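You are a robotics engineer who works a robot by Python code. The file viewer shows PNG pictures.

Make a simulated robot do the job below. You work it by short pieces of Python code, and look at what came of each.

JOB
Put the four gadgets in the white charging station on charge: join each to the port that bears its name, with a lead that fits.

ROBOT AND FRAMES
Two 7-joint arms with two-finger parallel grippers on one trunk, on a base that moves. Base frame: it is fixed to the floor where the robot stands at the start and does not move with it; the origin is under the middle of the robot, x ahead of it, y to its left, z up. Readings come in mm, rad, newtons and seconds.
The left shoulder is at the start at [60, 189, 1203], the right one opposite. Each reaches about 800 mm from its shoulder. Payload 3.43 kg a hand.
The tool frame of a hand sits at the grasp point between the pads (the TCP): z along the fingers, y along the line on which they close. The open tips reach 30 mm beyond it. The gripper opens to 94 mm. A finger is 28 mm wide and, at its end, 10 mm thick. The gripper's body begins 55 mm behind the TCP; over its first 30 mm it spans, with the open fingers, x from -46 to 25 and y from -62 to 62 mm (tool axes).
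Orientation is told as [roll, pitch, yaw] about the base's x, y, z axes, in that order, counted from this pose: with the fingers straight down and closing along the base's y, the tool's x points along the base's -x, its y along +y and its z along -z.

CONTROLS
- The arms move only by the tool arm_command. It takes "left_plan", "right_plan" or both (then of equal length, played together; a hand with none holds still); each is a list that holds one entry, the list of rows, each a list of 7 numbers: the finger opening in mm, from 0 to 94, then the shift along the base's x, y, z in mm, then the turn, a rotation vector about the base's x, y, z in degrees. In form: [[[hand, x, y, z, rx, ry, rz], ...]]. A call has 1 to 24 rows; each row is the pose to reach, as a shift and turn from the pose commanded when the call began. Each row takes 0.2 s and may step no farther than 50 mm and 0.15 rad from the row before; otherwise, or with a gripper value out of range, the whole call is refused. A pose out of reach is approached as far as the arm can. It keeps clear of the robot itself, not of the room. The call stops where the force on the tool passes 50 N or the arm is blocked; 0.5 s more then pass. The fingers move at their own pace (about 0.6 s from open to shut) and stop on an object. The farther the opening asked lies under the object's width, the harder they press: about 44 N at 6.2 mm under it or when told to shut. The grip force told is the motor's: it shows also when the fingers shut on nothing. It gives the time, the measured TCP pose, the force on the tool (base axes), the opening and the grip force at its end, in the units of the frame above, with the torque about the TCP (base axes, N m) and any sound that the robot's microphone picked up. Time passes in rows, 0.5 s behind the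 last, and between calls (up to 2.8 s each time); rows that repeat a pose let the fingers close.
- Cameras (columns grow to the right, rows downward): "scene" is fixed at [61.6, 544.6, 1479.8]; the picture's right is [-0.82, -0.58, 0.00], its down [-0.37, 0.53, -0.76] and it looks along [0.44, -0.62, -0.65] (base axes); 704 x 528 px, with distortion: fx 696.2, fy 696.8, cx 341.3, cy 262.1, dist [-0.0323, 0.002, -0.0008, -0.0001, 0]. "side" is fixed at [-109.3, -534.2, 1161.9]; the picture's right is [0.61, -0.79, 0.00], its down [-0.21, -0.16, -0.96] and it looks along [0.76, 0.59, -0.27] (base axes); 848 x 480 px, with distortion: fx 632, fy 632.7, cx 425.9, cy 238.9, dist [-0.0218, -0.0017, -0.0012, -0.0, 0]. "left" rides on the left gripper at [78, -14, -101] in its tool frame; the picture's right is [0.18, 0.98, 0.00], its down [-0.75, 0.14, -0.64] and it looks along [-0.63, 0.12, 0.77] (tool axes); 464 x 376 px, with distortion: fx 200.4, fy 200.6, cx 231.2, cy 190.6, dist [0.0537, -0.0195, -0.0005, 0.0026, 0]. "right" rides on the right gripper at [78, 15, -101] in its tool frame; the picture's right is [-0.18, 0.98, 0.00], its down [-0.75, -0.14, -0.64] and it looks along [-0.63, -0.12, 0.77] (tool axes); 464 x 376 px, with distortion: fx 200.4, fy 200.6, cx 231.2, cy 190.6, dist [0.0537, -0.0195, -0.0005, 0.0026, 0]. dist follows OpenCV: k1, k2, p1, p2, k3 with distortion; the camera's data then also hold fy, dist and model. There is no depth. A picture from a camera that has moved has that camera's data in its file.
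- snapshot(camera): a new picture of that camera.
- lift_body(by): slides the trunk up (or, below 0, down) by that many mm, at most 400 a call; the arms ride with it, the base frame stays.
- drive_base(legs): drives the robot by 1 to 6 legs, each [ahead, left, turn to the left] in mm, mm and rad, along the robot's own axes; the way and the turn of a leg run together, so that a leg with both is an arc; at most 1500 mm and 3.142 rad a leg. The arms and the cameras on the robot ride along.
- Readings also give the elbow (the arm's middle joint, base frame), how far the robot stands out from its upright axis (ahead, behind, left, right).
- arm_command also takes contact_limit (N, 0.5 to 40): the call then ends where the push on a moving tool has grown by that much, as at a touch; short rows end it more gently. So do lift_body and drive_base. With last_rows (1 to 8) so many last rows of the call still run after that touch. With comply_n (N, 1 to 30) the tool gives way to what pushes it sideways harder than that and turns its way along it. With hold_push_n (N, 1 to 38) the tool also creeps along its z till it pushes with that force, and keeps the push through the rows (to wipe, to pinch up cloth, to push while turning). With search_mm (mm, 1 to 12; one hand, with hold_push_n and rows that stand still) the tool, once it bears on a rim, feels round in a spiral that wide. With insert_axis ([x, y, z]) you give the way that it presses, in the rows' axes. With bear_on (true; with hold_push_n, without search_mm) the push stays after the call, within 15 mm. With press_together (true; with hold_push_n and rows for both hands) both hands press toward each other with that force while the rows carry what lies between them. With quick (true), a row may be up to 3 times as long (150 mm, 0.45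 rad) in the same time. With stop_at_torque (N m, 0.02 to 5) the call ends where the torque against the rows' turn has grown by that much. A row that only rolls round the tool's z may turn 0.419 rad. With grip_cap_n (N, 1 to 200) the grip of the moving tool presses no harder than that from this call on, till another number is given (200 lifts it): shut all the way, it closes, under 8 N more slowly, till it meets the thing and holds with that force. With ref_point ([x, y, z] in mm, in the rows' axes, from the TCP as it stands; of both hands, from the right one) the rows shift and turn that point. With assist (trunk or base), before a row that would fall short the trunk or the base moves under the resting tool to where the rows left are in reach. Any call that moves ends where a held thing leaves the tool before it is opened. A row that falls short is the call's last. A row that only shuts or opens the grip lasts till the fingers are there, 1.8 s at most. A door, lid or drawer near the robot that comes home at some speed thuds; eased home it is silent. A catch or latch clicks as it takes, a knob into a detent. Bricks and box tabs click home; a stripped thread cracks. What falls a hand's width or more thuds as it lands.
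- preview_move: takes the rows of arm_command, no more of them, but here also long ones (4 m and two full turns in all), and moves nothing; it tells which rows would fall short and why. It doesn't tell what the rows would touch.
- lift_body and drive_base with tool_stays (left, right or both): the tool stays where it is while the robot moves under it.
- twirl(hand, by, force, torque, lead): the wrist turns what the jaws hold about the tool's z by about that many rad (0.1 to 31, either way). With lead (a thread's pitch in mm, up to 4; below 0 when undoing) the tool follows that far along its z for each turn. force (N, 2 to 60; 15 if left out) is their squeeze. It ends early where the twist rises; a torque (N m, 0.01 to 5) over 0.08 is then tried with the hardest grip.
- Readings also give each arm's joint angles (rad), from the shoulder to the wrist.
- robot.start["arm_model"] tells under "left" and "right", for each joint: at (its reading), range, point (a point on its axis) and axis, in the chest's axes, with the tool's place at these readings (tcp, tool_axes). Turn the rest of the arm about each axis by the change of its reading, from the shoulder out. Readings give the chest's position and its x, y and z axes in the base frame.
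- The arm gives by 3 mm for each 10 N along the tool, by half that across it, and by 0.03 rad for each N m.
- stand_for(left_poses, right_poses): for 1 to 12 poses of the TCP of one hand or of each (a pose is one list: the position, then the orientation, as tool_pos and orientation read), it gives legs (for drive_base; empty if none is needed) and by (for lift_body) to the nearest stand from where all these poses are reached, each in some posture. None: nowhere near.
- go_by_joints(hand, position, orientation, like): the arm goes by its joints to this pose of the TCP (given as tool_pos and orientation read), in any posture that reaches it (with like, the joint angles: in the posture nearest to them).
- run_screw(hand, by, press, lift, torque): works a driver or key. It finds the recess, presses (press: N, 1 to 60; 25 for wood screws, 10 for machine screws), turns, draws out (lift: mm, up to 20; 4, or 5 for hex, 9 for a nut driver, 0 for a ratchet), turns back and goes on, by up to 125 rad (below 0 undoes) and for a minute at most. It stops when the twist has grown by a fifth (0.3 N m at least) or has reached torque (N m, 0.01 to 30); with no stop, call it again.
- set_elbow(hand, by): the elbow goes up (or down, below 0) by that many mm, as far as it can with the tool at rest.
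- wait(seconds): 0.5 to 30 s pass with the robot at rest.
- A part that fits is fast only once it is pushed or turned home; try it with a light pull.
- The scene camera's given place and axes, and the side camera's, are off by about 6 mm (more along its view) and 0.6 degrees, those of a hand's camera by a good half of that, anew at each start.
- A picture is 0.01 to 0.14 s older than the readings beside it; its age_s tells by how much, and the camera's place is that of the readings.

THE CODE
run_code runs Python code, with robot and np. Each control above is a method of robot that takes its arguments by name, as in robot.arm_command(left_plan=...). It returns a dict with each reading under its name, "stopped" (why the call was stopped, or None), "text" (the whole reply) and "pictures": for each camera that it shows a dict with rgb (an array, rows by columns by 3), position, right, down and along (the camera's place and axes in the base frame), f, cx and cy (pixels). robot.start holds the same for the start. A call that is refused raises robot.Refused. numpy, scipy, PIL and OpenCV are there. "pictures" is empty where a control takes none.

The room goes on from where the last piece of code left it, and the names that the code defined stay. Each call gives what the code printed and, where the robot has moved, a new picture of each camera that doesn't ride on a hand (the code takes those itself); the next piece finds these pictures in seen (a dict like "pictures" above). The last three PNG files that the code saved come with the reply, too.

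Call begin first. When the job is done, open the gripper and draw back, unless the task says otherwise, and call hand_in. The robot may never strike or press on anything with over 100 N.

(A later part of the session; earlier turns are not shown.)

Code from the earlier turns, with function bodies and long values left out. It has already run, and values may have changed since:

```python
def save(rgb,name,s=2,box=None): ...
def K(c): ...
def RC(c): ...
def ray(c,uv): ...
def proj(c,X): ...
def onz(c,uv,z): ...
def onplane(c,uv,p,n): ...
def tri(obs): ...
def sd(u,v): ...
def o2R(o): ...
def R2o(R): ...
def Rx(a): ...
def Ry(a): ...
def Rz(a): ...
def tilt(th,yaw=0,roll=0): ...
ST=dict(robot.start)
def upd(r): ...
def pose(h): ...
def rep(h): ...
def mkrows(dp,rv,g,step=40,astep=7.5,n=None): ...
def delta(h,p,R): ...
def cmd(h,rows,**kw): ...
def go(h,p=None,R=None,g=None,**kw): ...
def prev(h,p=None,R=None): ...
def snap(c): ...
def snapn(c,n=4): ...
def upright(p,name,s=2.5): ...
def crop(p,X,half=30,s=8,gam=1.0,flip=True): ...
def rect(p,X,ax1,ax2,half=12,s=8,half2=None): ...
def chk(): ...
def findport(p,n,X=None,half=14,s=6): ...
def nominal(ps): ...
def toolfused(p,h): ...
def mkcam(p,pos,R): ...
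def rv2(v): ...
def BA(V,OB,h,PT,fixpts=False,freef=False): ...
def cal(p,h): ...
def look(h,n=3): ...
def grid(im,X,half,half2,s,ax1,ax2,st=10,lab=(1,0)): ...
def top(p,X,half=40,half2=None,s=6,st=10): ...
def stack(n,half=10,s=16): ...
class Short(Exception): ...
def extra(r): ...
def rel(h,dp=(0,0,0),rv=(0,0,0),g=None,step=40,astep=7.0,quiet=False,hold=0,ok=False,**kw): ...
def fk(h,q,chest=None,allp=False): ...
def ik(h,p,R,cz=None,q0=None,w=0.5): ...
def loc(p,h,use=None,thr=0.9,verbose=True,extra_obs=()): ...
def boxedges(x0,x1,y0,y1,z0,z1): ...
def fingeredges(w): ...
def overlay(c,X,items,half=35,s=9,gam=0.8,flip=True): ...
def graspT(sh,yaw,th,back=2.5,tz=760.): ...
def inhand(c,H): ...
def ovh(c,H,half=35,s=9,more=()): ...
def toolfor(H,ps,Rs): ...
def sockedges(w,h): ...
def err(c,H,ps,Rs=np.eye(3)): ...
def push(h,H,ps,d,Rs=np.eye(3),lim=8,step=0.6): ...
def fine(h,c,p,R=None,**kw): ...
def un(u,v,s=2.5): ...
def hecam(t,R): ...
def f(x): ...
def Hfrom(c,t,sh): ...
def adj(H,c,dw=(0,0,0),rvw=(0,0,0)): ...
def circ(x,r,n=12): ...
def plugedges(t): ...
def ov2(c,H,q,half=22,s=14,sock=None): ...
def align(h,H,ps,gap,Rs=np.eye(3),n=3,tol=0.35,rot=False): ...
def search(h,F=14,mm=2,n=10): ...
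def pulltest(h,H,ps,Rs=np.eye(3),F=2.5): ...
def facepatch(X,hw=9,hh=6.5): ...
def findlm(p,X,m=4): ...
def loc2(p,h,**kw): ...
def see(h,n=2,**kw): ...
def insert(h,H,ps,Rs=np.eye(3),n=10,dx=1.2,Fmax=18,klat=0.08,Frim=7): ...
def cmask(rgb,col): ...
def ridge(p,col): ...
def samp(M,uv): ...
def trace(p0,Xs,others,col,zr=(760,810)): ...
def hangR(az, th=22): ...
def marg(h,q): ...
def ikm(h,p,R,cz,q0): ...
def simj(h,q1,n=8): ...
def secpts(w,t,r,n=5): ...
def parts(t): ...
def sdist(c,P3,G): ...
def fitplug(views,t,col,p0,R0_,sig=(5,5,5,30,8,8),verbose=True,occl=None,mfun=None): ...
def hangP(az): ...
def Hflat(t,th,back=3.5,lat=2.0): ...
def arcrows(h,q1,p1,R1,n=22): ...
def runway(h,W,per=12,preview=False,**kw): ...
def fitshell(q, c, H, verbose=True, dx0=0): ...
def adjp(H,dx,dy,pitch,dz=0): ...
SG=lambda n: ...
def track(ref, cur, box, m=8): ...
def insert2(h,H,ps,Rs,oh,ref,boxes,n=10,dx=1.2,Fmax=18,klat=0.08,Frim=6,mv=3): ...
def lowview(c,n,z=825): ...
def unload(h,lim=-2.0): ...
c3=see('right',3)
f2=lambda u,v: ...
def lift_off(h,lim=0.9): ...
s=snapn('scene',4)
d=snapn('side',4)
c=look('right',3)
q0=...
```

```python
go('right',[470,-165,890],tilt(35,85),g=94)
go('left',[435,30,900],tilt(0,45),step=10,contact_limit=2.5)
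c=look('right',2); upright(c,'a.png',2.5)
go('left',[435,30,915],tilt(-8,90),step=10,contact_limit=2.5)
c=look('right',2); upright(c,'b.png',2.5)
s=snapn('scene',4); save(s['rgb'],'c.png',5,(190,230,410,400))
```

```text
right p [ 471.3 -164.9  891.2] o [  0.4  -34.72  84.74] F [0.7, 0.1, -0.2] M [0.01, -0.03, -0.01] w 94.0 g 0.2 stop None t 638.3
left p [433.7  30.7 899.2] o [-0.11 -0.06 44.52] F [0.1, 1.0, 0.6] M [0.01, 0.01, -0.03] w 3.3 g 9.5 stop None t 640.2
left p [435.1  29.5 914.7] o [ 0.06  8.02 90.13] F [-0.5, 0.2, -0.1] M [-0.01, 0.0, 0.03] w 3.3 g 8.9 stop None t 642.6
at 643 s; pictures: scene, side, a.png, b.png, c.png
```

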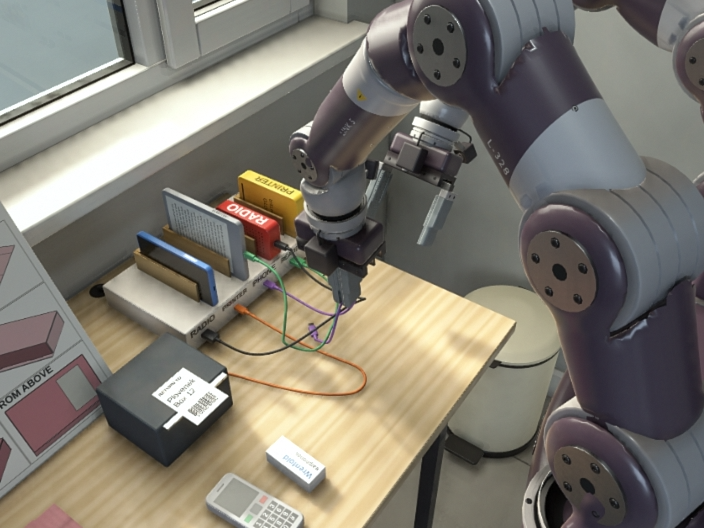

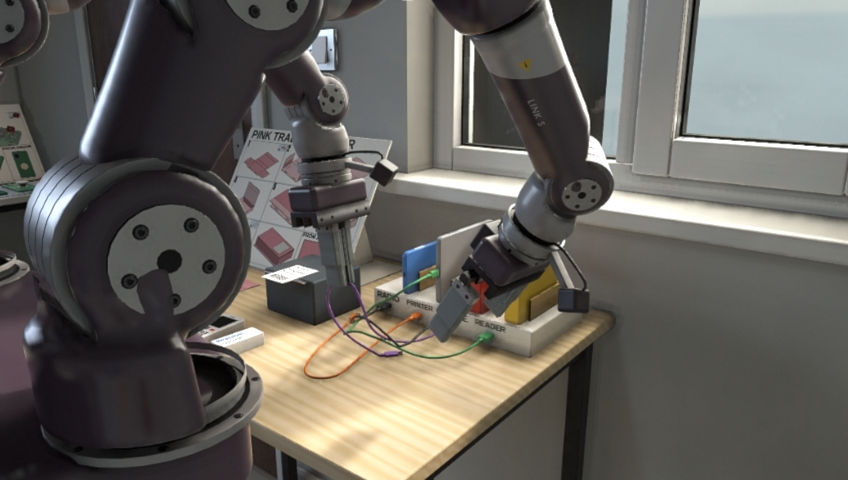

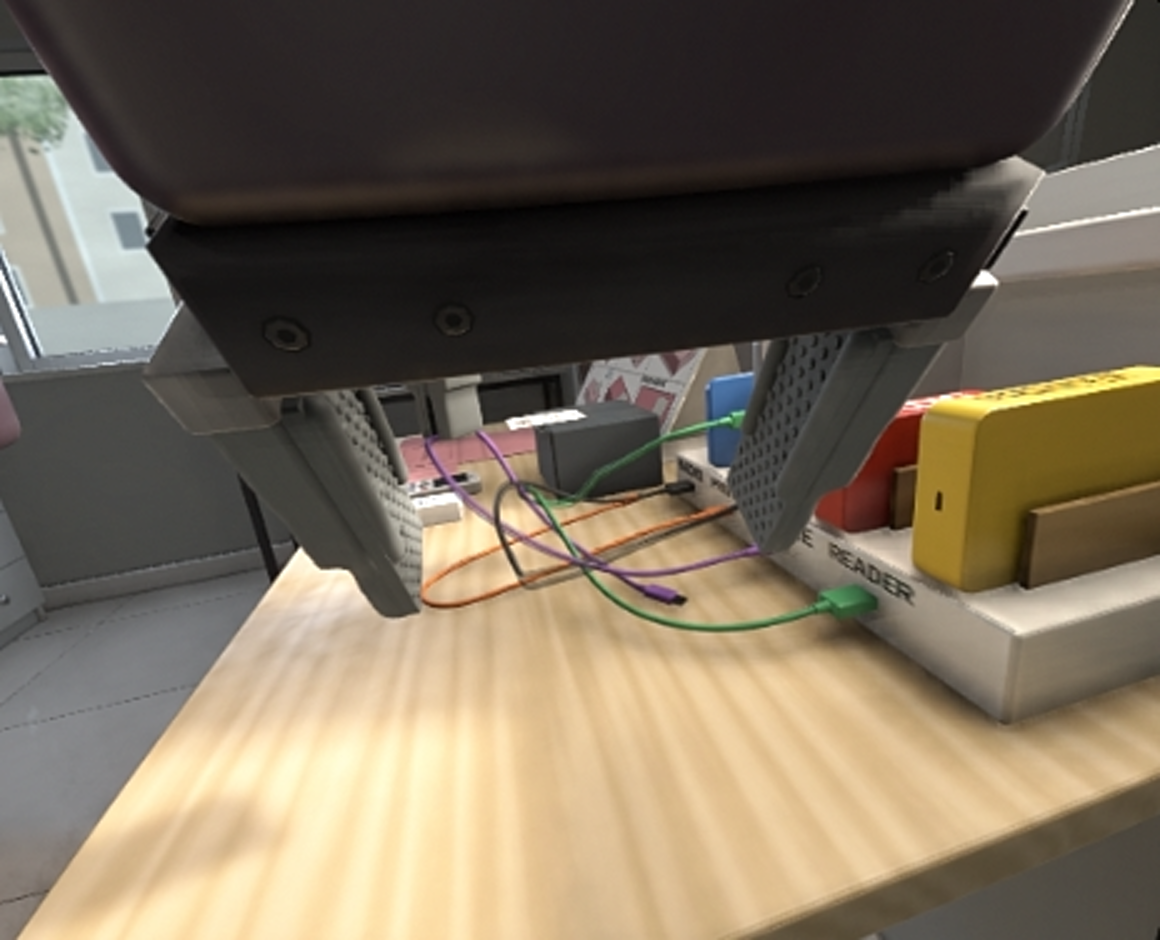

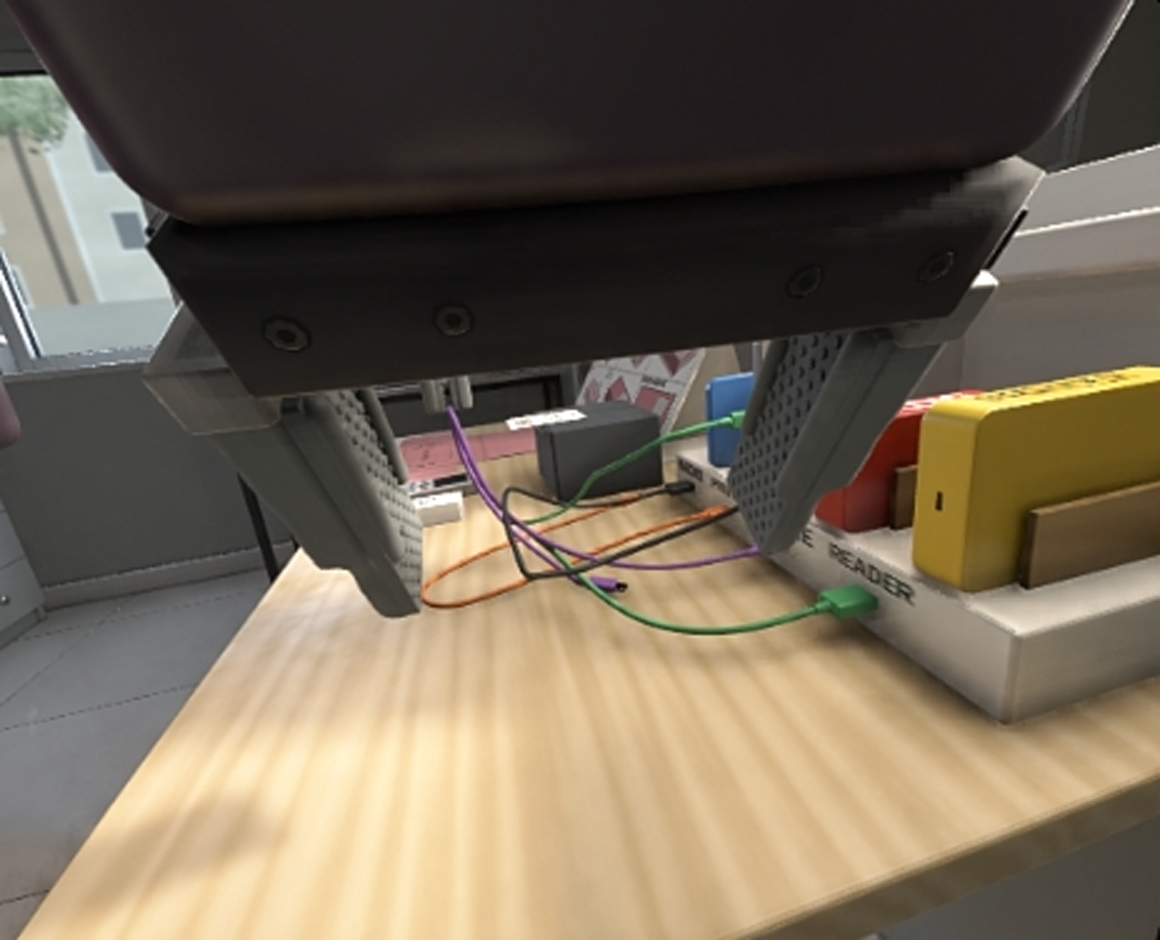

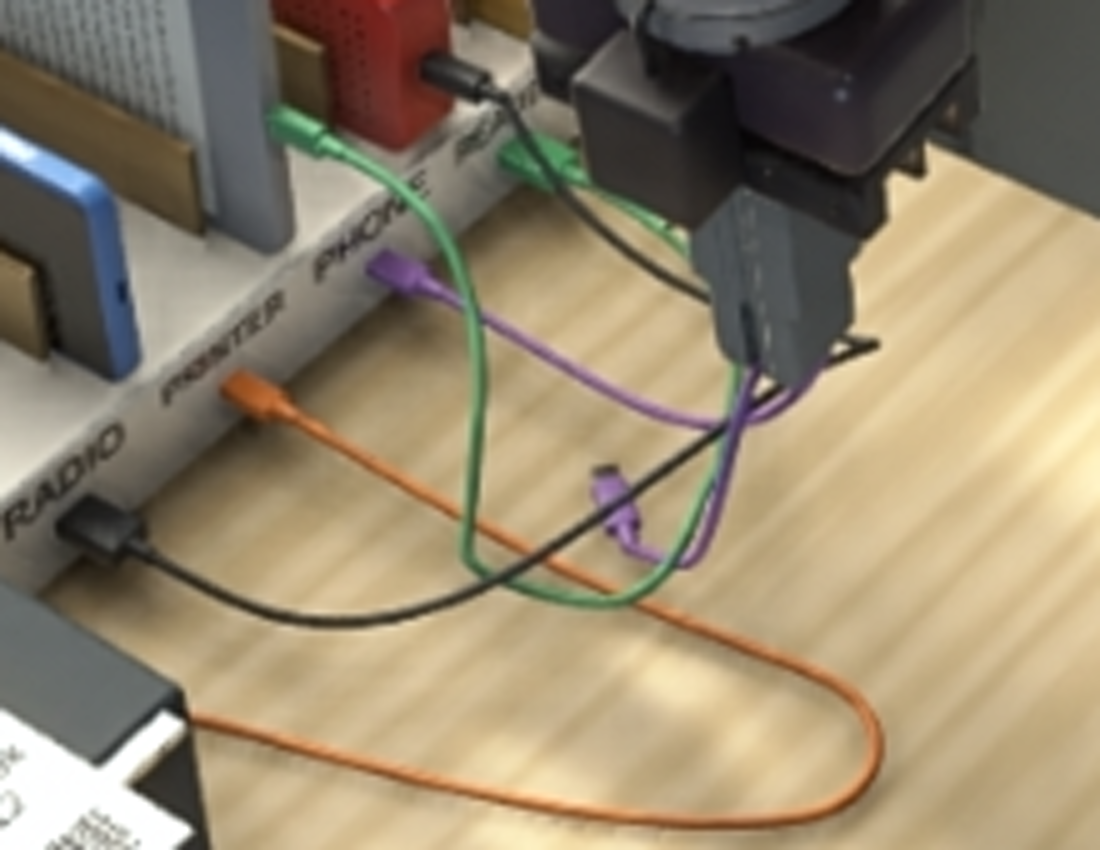

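```python
go('left',[432,20,930],tilt(-10,125),step=10,contact_limit=2.5)
c=look('right',2); upright(c,'a.png',2.5)
go('left',[440,10,955],tilt(-10,128),step=10,contact_limit=2.5)
c=look('right',2); upright(c,'b.png',2.5)
s=snapn('scene',4); save(s['rgb'],'c.png',5,(190,230,410,400))
```

```text
left p [432.2  21.  930.5] o [ -0.29  10.03 125.19] F [0.3, -0.3, -0.7] M [-0.01, 0.03, 0.0] w 3.3 g 9.5 stop None t 644.2
left p [440.5   8.7 955.6] o [  0.     9.8  127.65] F [-0.4, 0.0, -0.2] M [0.01, 0.01, -0.01] w 3.3 g 9.3 stop None t 646.0
at 648 s; pictures: scene, side, a.png, b.png, c.png
```

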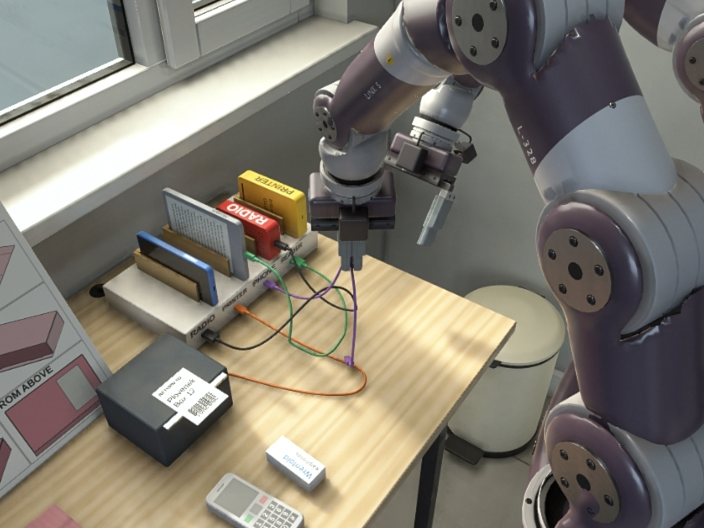

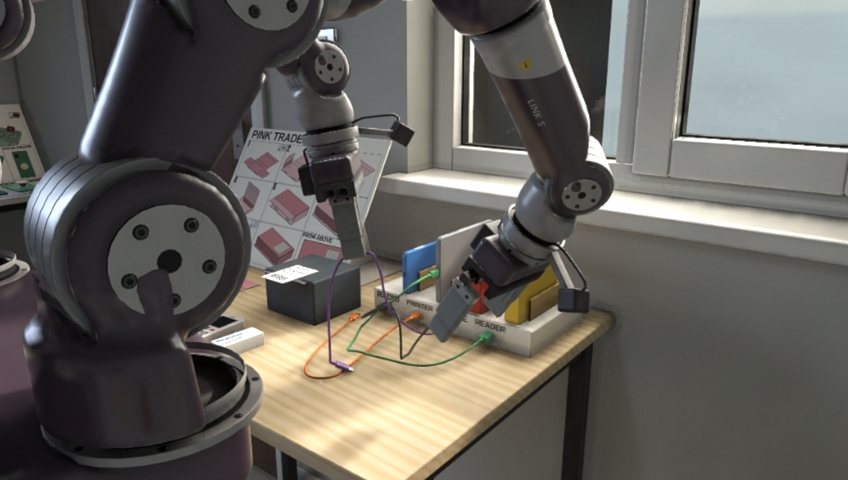

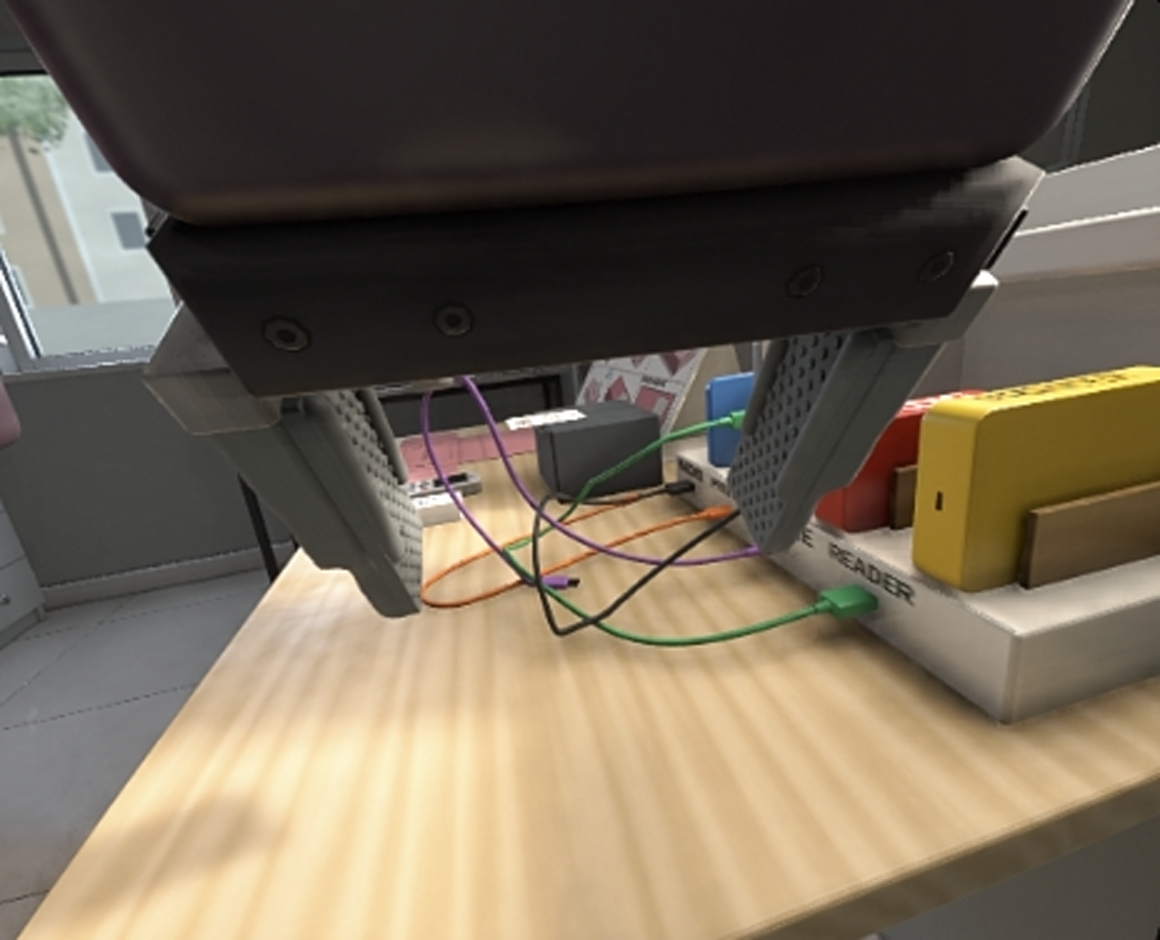

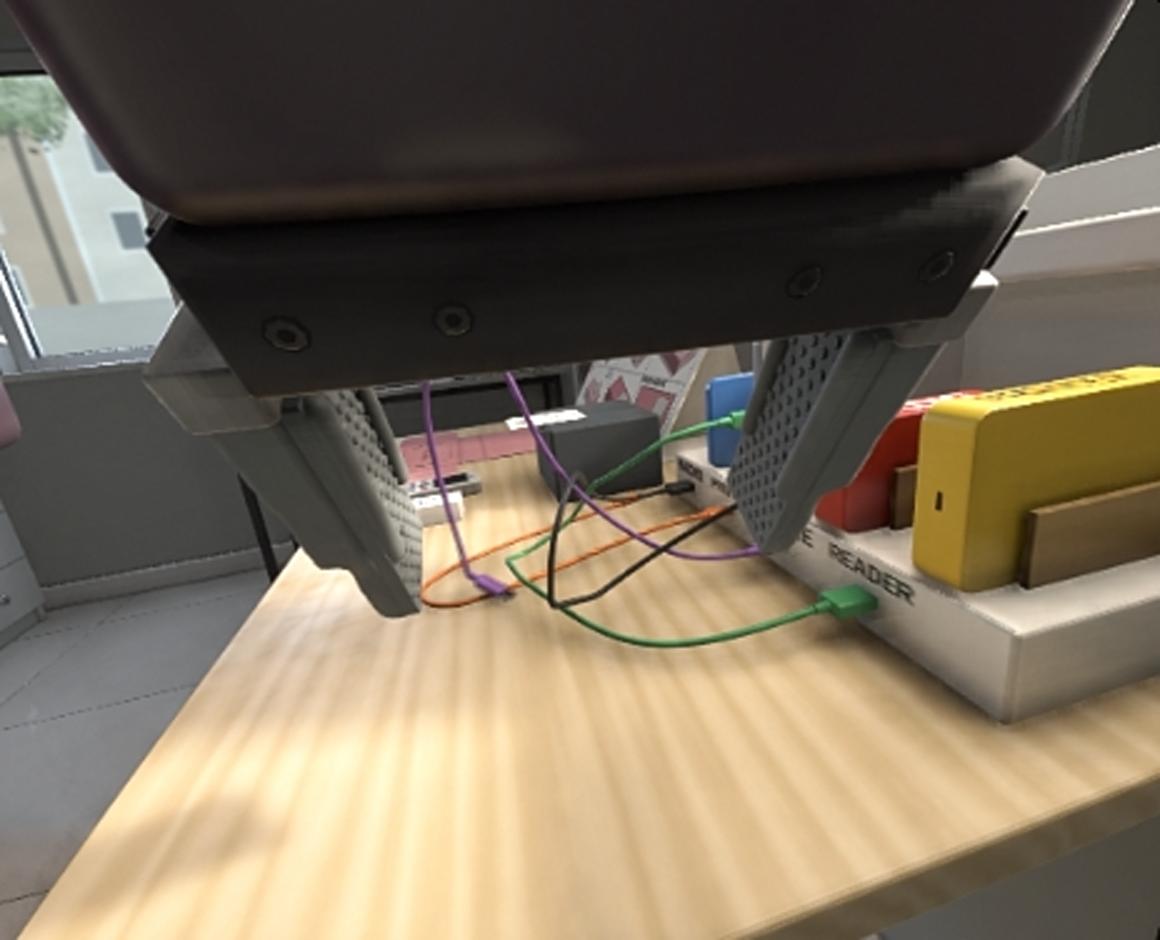

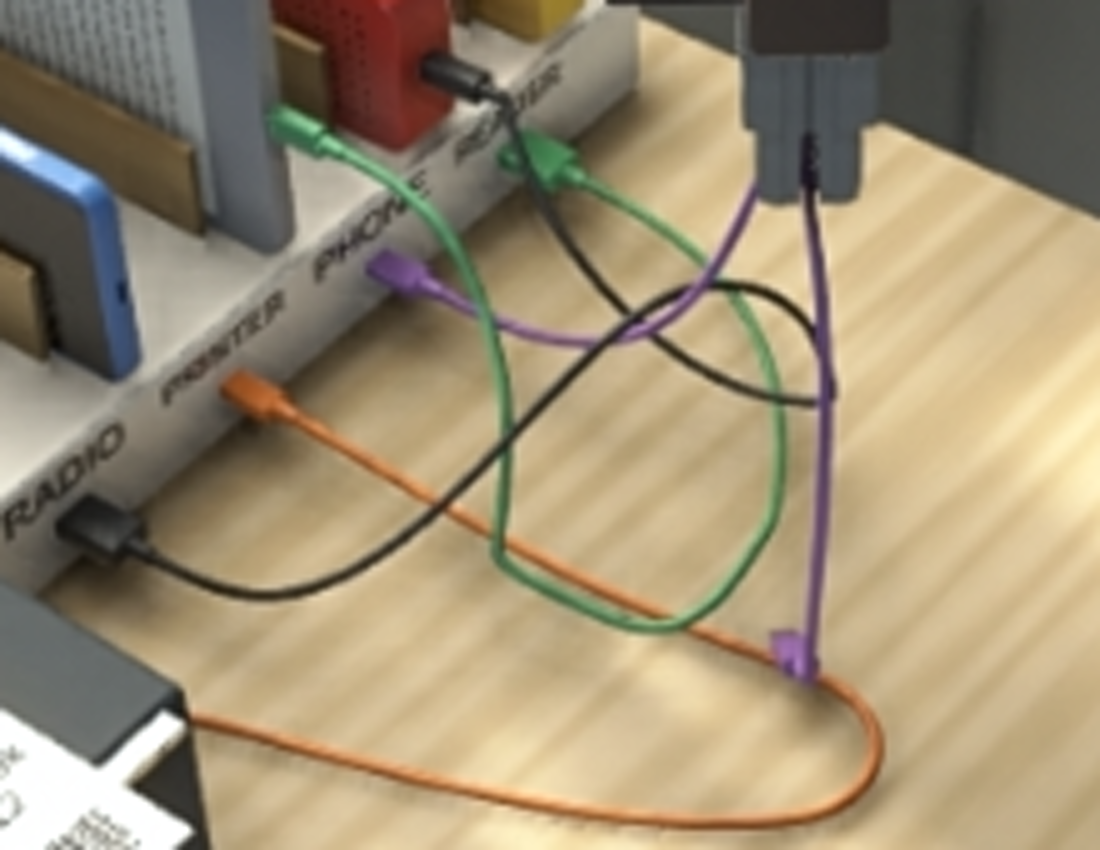

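```python
go('right',[400,-210,890],tilt(35,75),g=94)
go('left',[452,0,980],step=10,contact_limit=2.5)
go('left',[452,-45,985],step=10,contact_limit=2.5)
robot.wait(seconds=3)
c=look('right',2); upright(c,'b.png',2.5)
s=snapn('scene',4); save(s['rgb'],'c.png',5,(190,200,410,400))
d=snapn('side',4); save(d['rgb'],'a.png',6,(300,220,510,400))
```

```text
right p [ 399.  -209.9  889.5] o [ -0.17 -35.18  74.66] F [0.0, -0.3, 0.1] M [0.01, 0.03, -0.01] w 94.0 g 0.0 stop None t 649.0
left p [452.5  -0.9 978.6] o [  0.17   9.68 127.6 ] F [0.5, 1.5, -0.5] M [-0.01, -0.02, 0.02] w 3.3 g 8.7 stop None t 650.7
left p [451.8 -44.5 986.4] o [ -0.06   9.68 127.65] F [2.2, -0.4, -0.7] M [0.05, 0.03, 0.0] w 3.3 g 9.4 stop None t 653.3
at 657 s; pictures: scene, side, b.png, c.png, a.png
```

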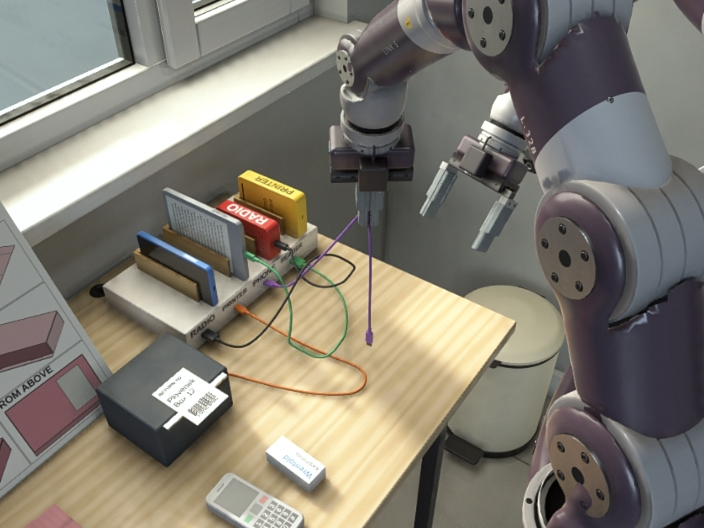

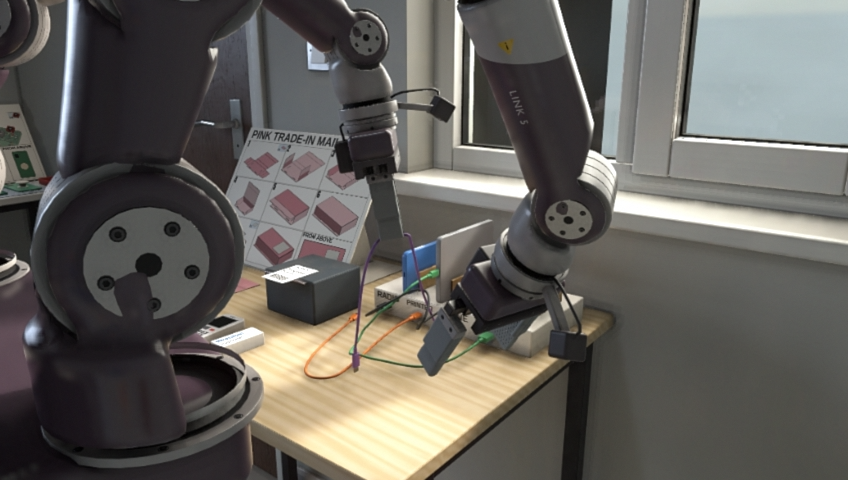

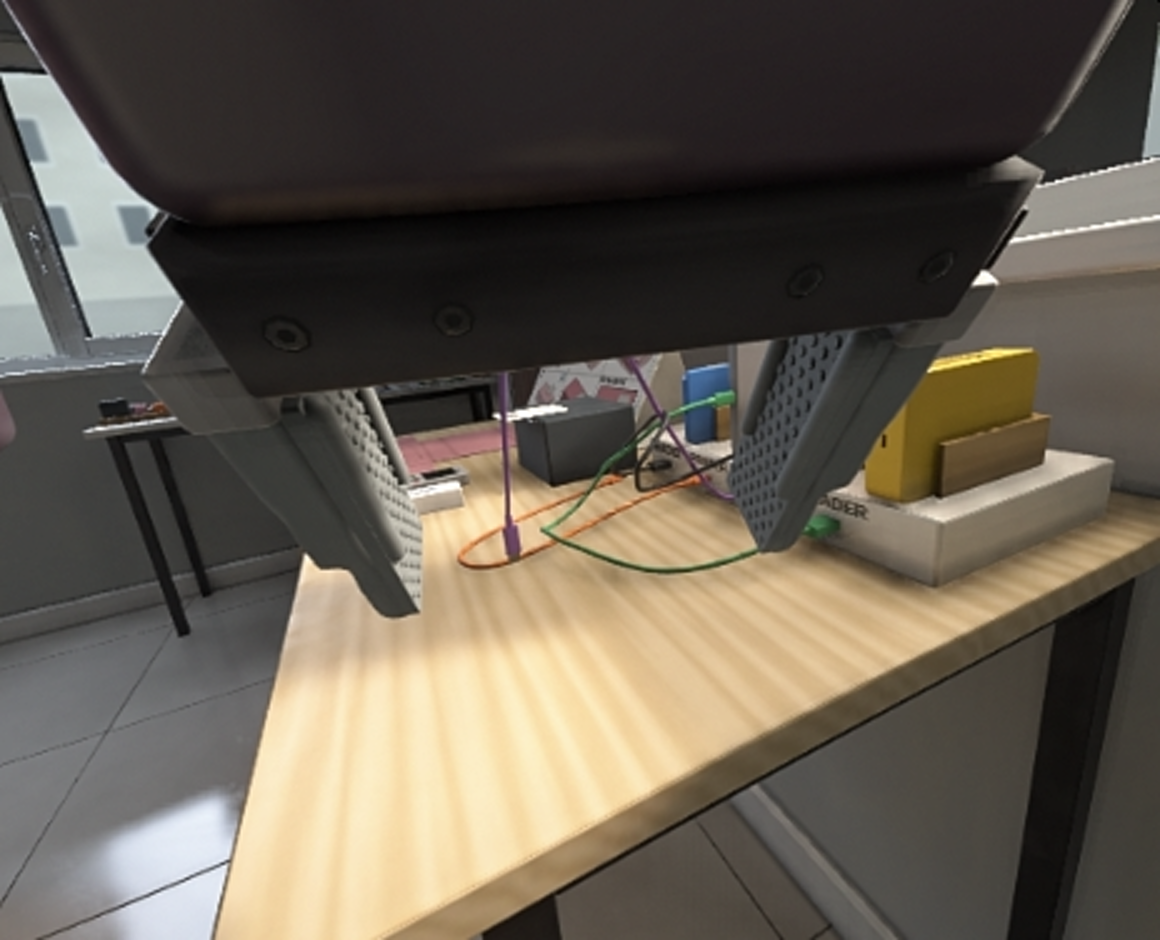

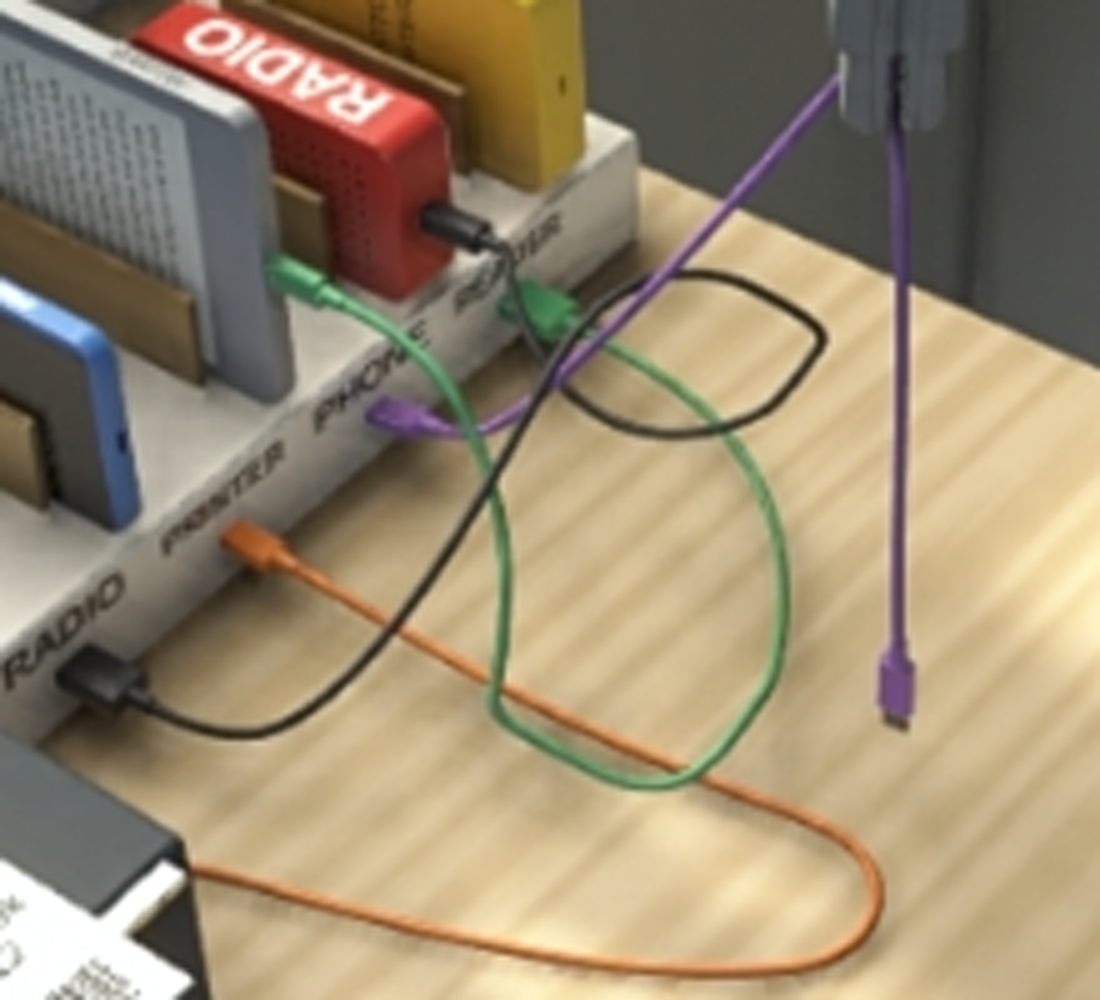

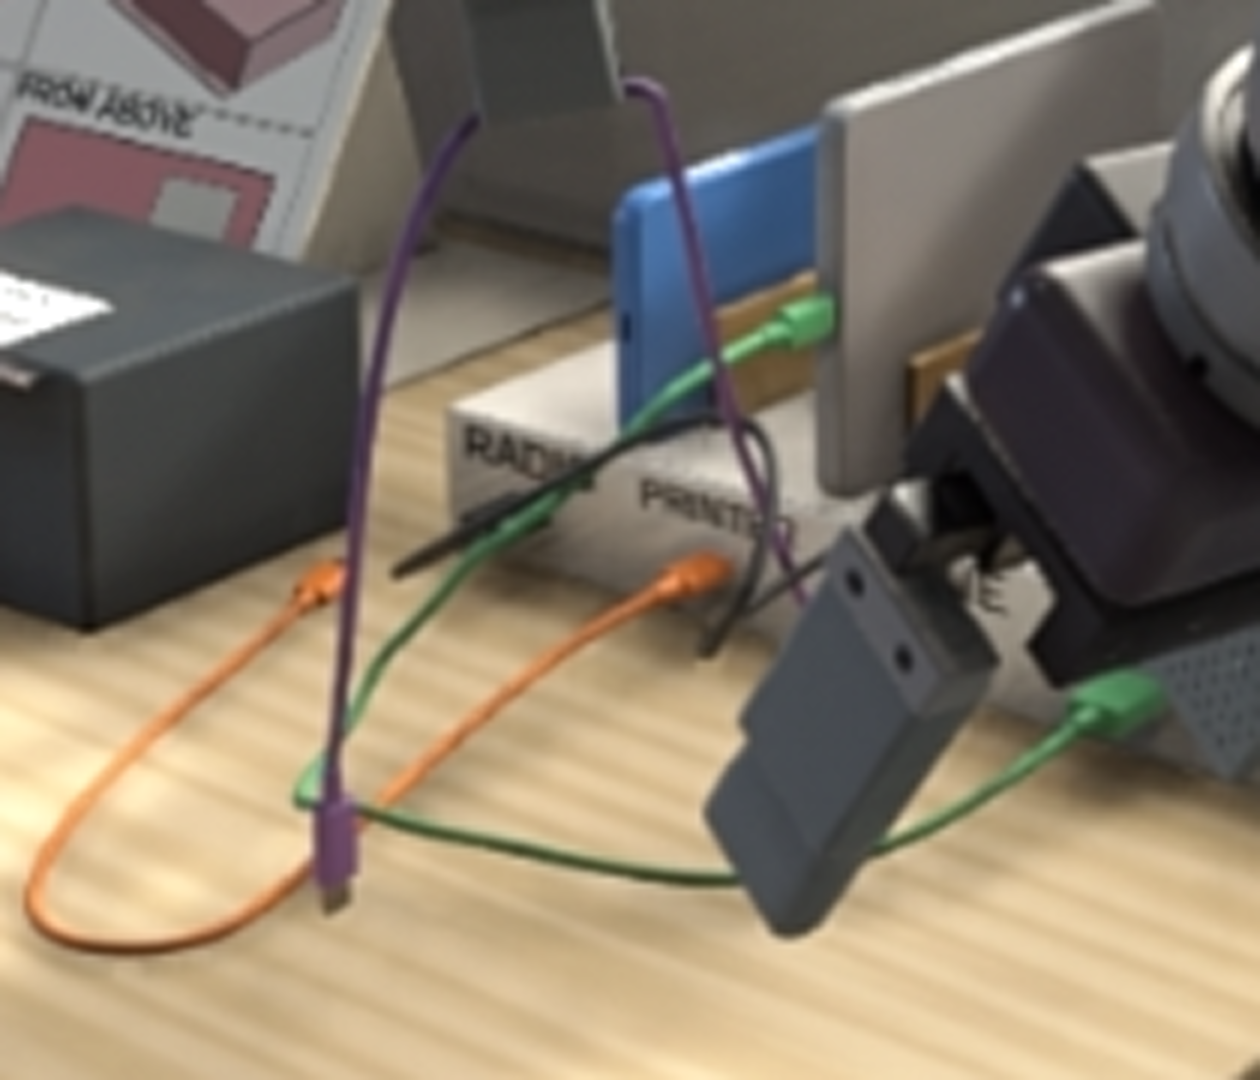

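```python
rel('left',[15,0,-2],step=5)
am=robot.start['arm_model']; print([j['range'] for j in am['right']] if isinstance(am['right'],list) else {k:(v if k!='joints' else [j['range'] for j in v]) for k,v in am['right'].items()})
print(ST['chest position'],ST['trunk travel left (down, up)'],ST['left_joint angles'])
H_=Hflat('C',32,5.5,2)
for cz in (1060,1000,960):
  for az in (10,20,30,40,50):
    gp,gR=toolfor(H_,[440,-20,788],hangP(az)); q_,e,m=ikm('right',gp,gR,cz,[0.17,0.12,1.17,1.73,2.2,0.93,0.12]); print(cz,az,q_,round(e,1),round(m,2))
for cz in (1060,1000,960):
  for roll in (0,-25):
    R_=rv2(roll*(Rz(128)@[1,0,0]))@tilt(-10,128); print(cz,roll,ikm('left',[466,-45,984],R_,cz,ST['left_joint angles']))
```

```text
left p [466.5 -44.9 982.6] o [  0.06   9.8  127.65] F [0.7, 0.5, 0.0] M [0.0, 0.02, 0.01] w 3.3 g 9.1 stop None t 657.9
{'at': [-0.12898, -0.1398, 0.54943, 2.13262, -0.00017, 0.59917, 0.12915], 'range': [[-2.25147, 2.25147], [-0.31416, 2.70526], [-0.45379, 1.65806], [0.03491, 2.56563], [-2.86234, 2.86234], [-2.00713, 0.95993], [-3.00197, 3.00197]], 'point': [[58.7, -189.0, -99.6], [58.5, -189.0, 0.4], [36.4, -191.9, 157.6], [130.5, -179.7, 289.6], [207.4, -169.7, 237.8], [310.4, -156.3, 86.0], [310.5, -156.3, 16.0]], 'axis': [[0.0012, 0.0002, -1.0], [-0.1286, 0.9917, 0.0], [-0.1286, 0.9917, 0.0], [-0.1286, 0.9917, 0.0], [0.5604, 0.0727, -0.825], [-0.1288, 0.9917, -0.0001], [0.0014, 0.0001, -1.0]], 'slides': [False, False, False, False, False, False, False], 'tcp': [310.7, -156.3, -119.0], 'tool_axes': [[-1.0, 0.0, -0.0014], [0.0, 1.0, 0.0001], [0.0014, 0.0001, -1.0]]}
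[2.3, -1.9, 1064.6] [-637.0, 353.0] [-0.49, 0.48, 0.147, 1.559, 0.098, 0.801, 2.656]
1060 10 [-0.23 -0.18  1.66  1.41  2.86  0.73  0.24] 83.8 0.0
1060 20 [-0.27 -0.15  1.66  1.41  2.86  0.78  0.15] 45.5 0.0
1060 30 [-0.31 -0.12  1.66  1.4   2.86  0.82  0.08] 6.9 0.0
1060 40 [-0.21  0.17  1.31  1.61  2.63  0.96  0.03] 0.0 0.0
1060 50 [-0.1   0.27  1.19  1.61  2.33  0.96  0.06] 0.0 0.0
1000 10 [-0.25 -0.31  1.49  1.61  2.86  0.63  0.26] 80.6 0.0
1000 20 [-0.28 -0.31  1.51  1.62  2.86  0.68  0.18] 42.3 0.0
1000 30 [-0.32 -0.31  1.52  1.62  2.86  0.7   0.11] 3.5 0.0
1000 40 [-0.21  0.01  1.15  1.82  2.59  0.87  0.1 ] 0.0 0.09
1000 50 [-0.1   0.05  1.13  1.75  2.25  0.87  0.19] 0.0 0.09
960 10 [-0.25 -0.31  1.26  1.8   2.86  0.58  0.28] 79.2 0.0
960 20 [-0.29 -0.31  1.28  1.81  2.86  0.63  0.19] 41.0 0.0
960 30 [-0.33 -0.31  1.29  1.81  2.86  0.67  0.12] 2.3 0.0
960 40 [-0.21 -0.12  1.09  1.9   2.53  0.77  0.19] 0.0 0.19
960 50 [-0.1  -0.08  1.08  1.82  2.17  0.8   0.31] 0.0 0.16
1060 0 (array([-0.49,  0.47,  0.14,  1.56,  0.1 ,  0.81,  2.66]), np.float64(1.1079083577531784e-05), np.float64(0.15274606294922222))
1060 -25 (array([-0.65, -0.15,  1.45,  0.62, -0.41,  0.96,  3.  ]), np.float64(14.790282566611856), np.float64(4.440892098500626e-16))
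1000 0 (array([-0.49,  0.57, -0.21,  1.66,  0.09,  0.96,  2.68]), np.float64(1.8211759743220723), np.float64(1.1102230246251565e-16))
1000 -25 (array([-0.65, -0.06,  0.98,  0.99, -0.41,  0.96,  3.  ]), np.float64(14.765765650323496), np.float64(5.666578317686799e-13))
960 0 (array([-0.49,  0.5 , -0.21,  1.68,  0.08,  0.96,  2.69]), np.float64(22.436131324189365), np.float64(8.659739592076221e-14))
960 -25 (array([-0.65,  0.11,  0.51,  1.29, -0.41,  0.96,  3.  ]), np.float64(14.749422716196596), np.float64(3.9968028886505635e-14))
at 658 s; pictures: scene, side
```

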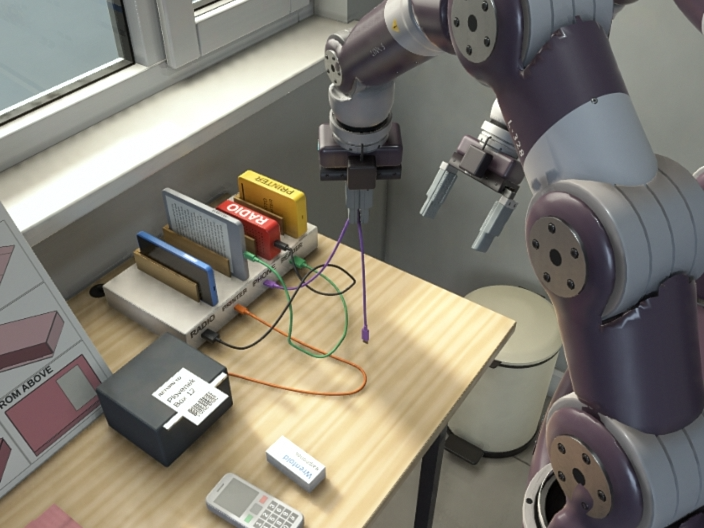

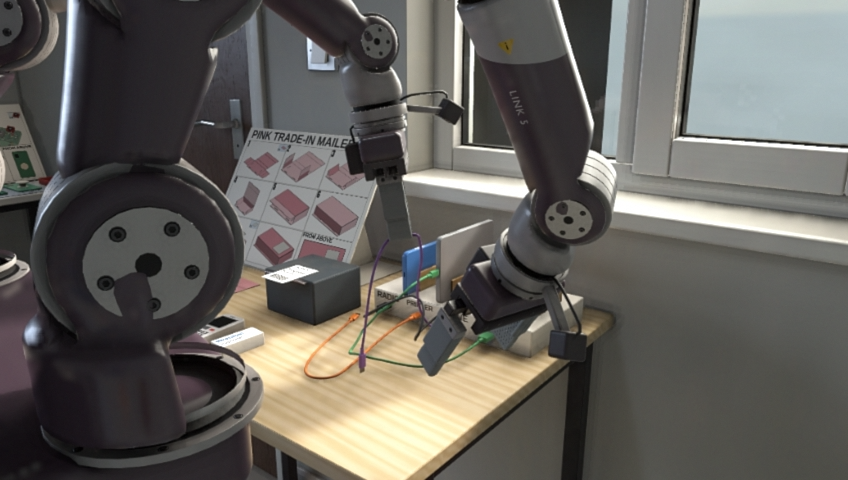

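```python
go('right',[420,-120,845],tilt(38,80),g=70); robot.wait(seconds=2)
c1=look('right',3)
go('right',[365,-85,845],tilt(38,42),g=70); robot.wait(seconds=1)
c2=look('right',3)
go('right',[350,-30,845],tilt(38,10),g=70); robot.wait(seconds=1)
c3=look('right',3)
save(np.hstack([np.ascontiguousarray(c['rgb'][::-1,::-1])[130:300,150:320] for c in (c1,c2,c3)]),'a.png',3)
```

```text
right p [ 418.9 -121.   844. ] o [ -0.34 -37.7   80.39] F [0.0, 0.5, -0.8] M [-0.04, 0.05, 0.01] w 69.9 g 0.0 stop None t 659.3
right p [368.2 -82.9 843.9] o [ -0.17 -38.33  41.94] F [0.2, -0.4, 0.7] M [0.05, 0.0, 0.01] w 69.9 g 0.1 stop None t 663.0
right p [362.1 -63.1 845.6] o [  1.32 -37.99  28.48] F [0.5, 0.9, -0.7] M [0.01, 0.02, -0.01] w 69.9 g 0.0 stop None t 665.0
  >> ['right hand out of reach, approached as far as the arm can: row 3 (row 3: joint 2, 5, 7 at its end (1 is at the shoulder); short by 13.0 mm and 0.122 rad)']
Traceback (most recent call last):
  File "code128", line 6, in <module>
    go('right',[350,-30,845],tilt(38,10),g=70); robot.wait(seconds=1)
    ~~^^^^^^^^^^^^^^^^^^^^^^^^^^^^^^^^^^^^^^^^
  File "code3", line 42, in go
    dp,rv=delta(h,p,R); return rel(h,dp,rv,g,**kw)
                               ~~~^^^^^^^^^^^^^^^^
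  File "code19", line 17, in rel
    if bad and not ok: raise Short(str(r['stopped'])+str(ex))
                       ^^^^^^^^^^^^^^^^^^^^^^^^^^^^^^^^^^^^^^
Short: None['right hand out of reach, approached as far as the arm can: row 3 (row 3: joint 2, 5, 7 at its end (1 is at the shoulder); short by 13.0 mm and 0.122 rad)']
at 665 s; pictures: scene, side
```

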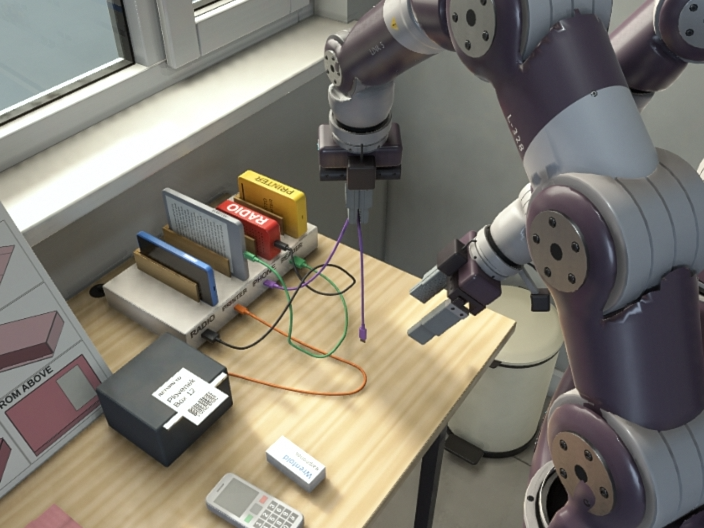

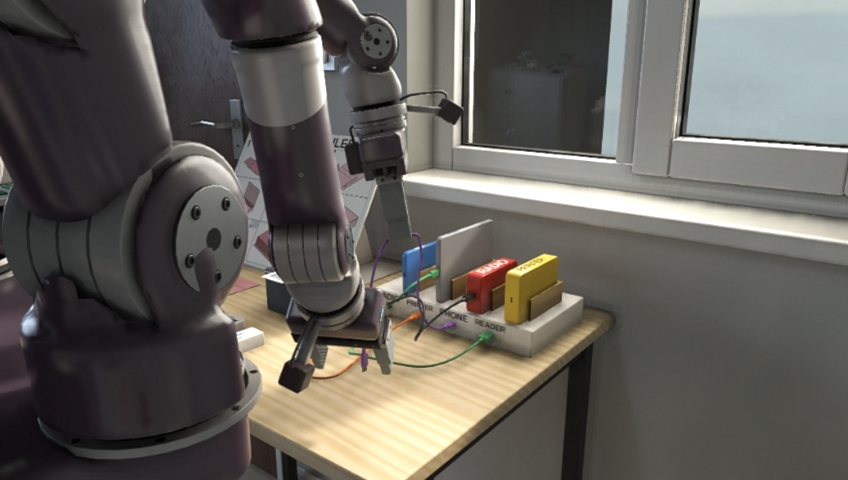

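```python
print(ST['right_joint angles'])
c3=look('right',3)
save(np.hstack([np.ascontiguousarray(c['rgb'][::-1,::-1])[130:300,150:320] for c in (c1,c2,c3)]),'a.png',3)
```

```text
[-0.314, -0.332, 1.424, 1.82, 2.824, 0.443, -2.998]
at 665 s; pictures: a.png
```

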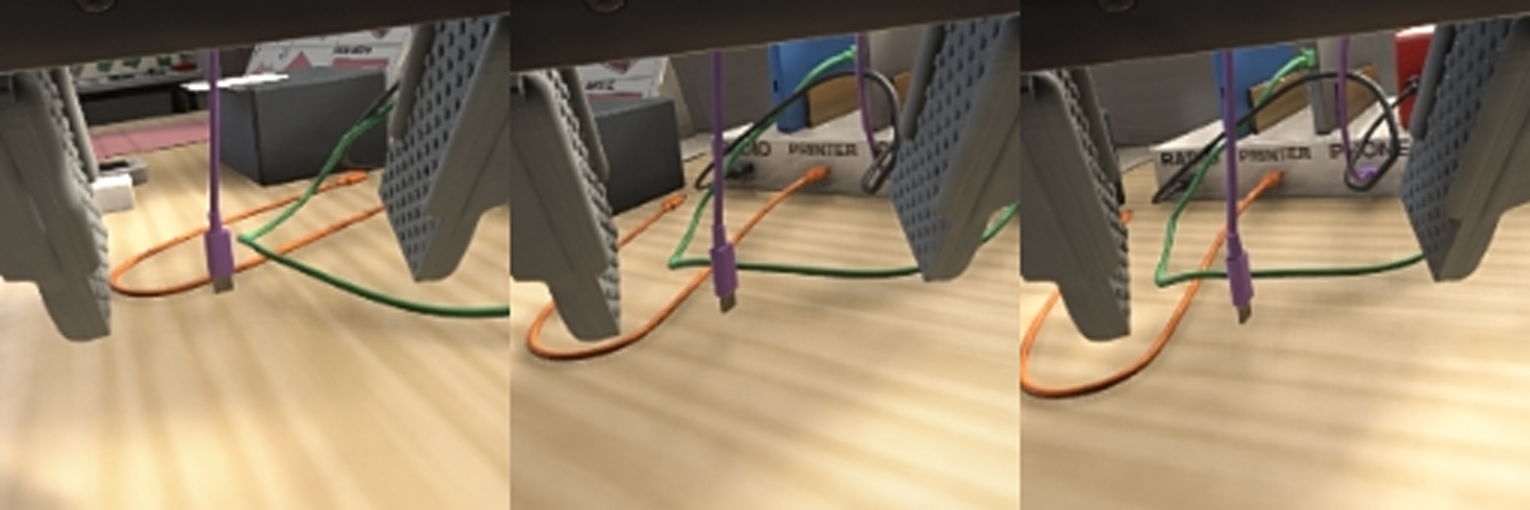

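```python
def cropuv(u,v,i): # point in the 3x strip -> raw pixel
    x=(u-510*i+0.5)/3-0.5+150; y=(v+0.5)/3-0.5+130; return np.array([463-x,375-y])
X,e=tri([(c1,cropuv(220,253,0)),(c2,cropuv(724,267,1)),(c3,cropuv(1239,279,2))]); print(X,e)
for a0 in (-20,10,40):
    pp,PR,cost=fitplug([c1,c2,c3],'C','purple',X-[0,0,9],hangP(a0))
for az in (-10,0,10,20,30):
    gp,gR=toolfor(H_,pp,hangP(az))
    for s7 in (-2.9,2.9):
        q_,e,m=ikm('right',gp,gR,None,[-0.3,0.1,1.3,1.6,-0.1,-0.9,s7]); print(az,q_,round(e,1),round(m,2))
```

```text
[436.42 -14.77 789.87] [[-0.0, -0.2], [0.1, -0.4], [0.0, 0.6]]
fit p [436.58 -14.88 781.17] axis [ 0.02 -0.01 -1.  ] wide az 5.63332724612413 wide [1.   0.1  0.01] cost 15.8 grow -0.38 [-0.01  0.    0.02  0.01 -0.   -0.03]
fit p [436.58 -14.87 781.17] axis [ 0.02 -0.01 -1.  ] wide az 5.997156302653223 wide [0.99 0.1  0.01] cost 15.5 grow -0.37 [-0.02  0.    0.02  0.01  0.   -0.03]
fit p [436.89 -14.   781.39] axis [ 0.02  0.03 -1.  ] wide az 39.59994955371352 wide [0.77 0.64 0.04] cost 51.1 grow 0.10 [-0.07  0.07 -0.04 -0.05  0.11 -0.03]
-10 [-0.83  0.94  0.22  2.13  0.94 -1.09 -3.  ] 0.0 0.0
-10 [-0.83  0.31  1.27  1.4   1.1  -0.93  2.98] 0.0 0.02
0 [-0.75  0.77  0.51  2.04  0.69 -1.15 -3.  ] 0.0 0.0
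0 [-0.75  0.14  1.48  1.36  0.83 -0.9   3.  ] 0.0 0.0
10 [-0.64  0.89  0.33  2.22  0.41 -1.28 -3.  ] 0.0 0.0
10 [-0.65 -0.01  1.66  1.3   0.57 -0.83  3.  ] 4.6 0.0
20 [-0.4  -0.04  1.66  1.36 -0.05 -0.84 -3.  ] 34.8 0.0
20 [-0.56 -0.05  1.66  1.34  0.31 -0.81  3.  ] 20.2 0.0
30 [-0.31 -0.04  1.66  1.34 -0.32 -0.81 -3.  ] 19.8 0.0
30 [-0.31  1.22 -0.21  2.56 -0.19 -1.43  3.  ] 19.6 0.0
at 665 s; pictures: none, as the robot has not moved
```

```python
go('right',[368,-90,870],tilt(36,45),g=70)
go('right',[380,-200,900],tilt(33,62),g=94)
go('right',[350,-320,900],tilt(33,60),g=94)
print(ST['right_joint angles'])
q0=ST['left_joint angles']
for p,th,yw in (([478,-95,972],-10,125),([470,-120,900],-5,122),([450,-145,830],0,118),([445,-150,795],0,115)):
    q0,e,m=ikm('left',p,tilt(th,yw),None,q0); print(p,th,yw,q0,round(e,2),round(m,2))
```

```text
right p [368.  -90.5 869.1] o [ -0.17 -35.92  45.15] F [0.6, -0.3, 0.0] M [0.03, -0.03, 0.04] w 69.9 g 0.2 stop None t 666.2
right p [ 380.4 -202.9  900.6] o [  0.34 -33.35  62.28] F [0.6, -0.4, -0.7] M [0.0, 0.02, -0.03] w 93.9 g 0.0 stop None t 667.2
right p [ 348.3 -320.5  901.3] o [ -0.34 -32.66  60.05] F [0.0, -0.1, 0.0] M [0.03, 0.0, -0.01] w 93.9 g 0.1 stop None t 668.5
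[0.775, 0.243, 0.585, 1.888, 0.846, 0.777, -2.545]
[478, -95, 972] -10 125 [-0.57  0.62  0.12  1.41  0.09  0.83  2.69] 0.0 0.13
[470, -120, 900] -5 122 [-0.63  0.8   0.14  1.31  0.05  0.81  2.73] 0.0 0.15
[450, -145, 830] 0 118 [-0.7   0.99  0.15  1.19  0.    0.82  2.76] 0.0 0.14
[445, -150, 795] 0 115 [-0.72  1.06  0.16  1.16  0.    0.76  2.72] 0.0 0.2
at 668 s; pictures: scene, side
```

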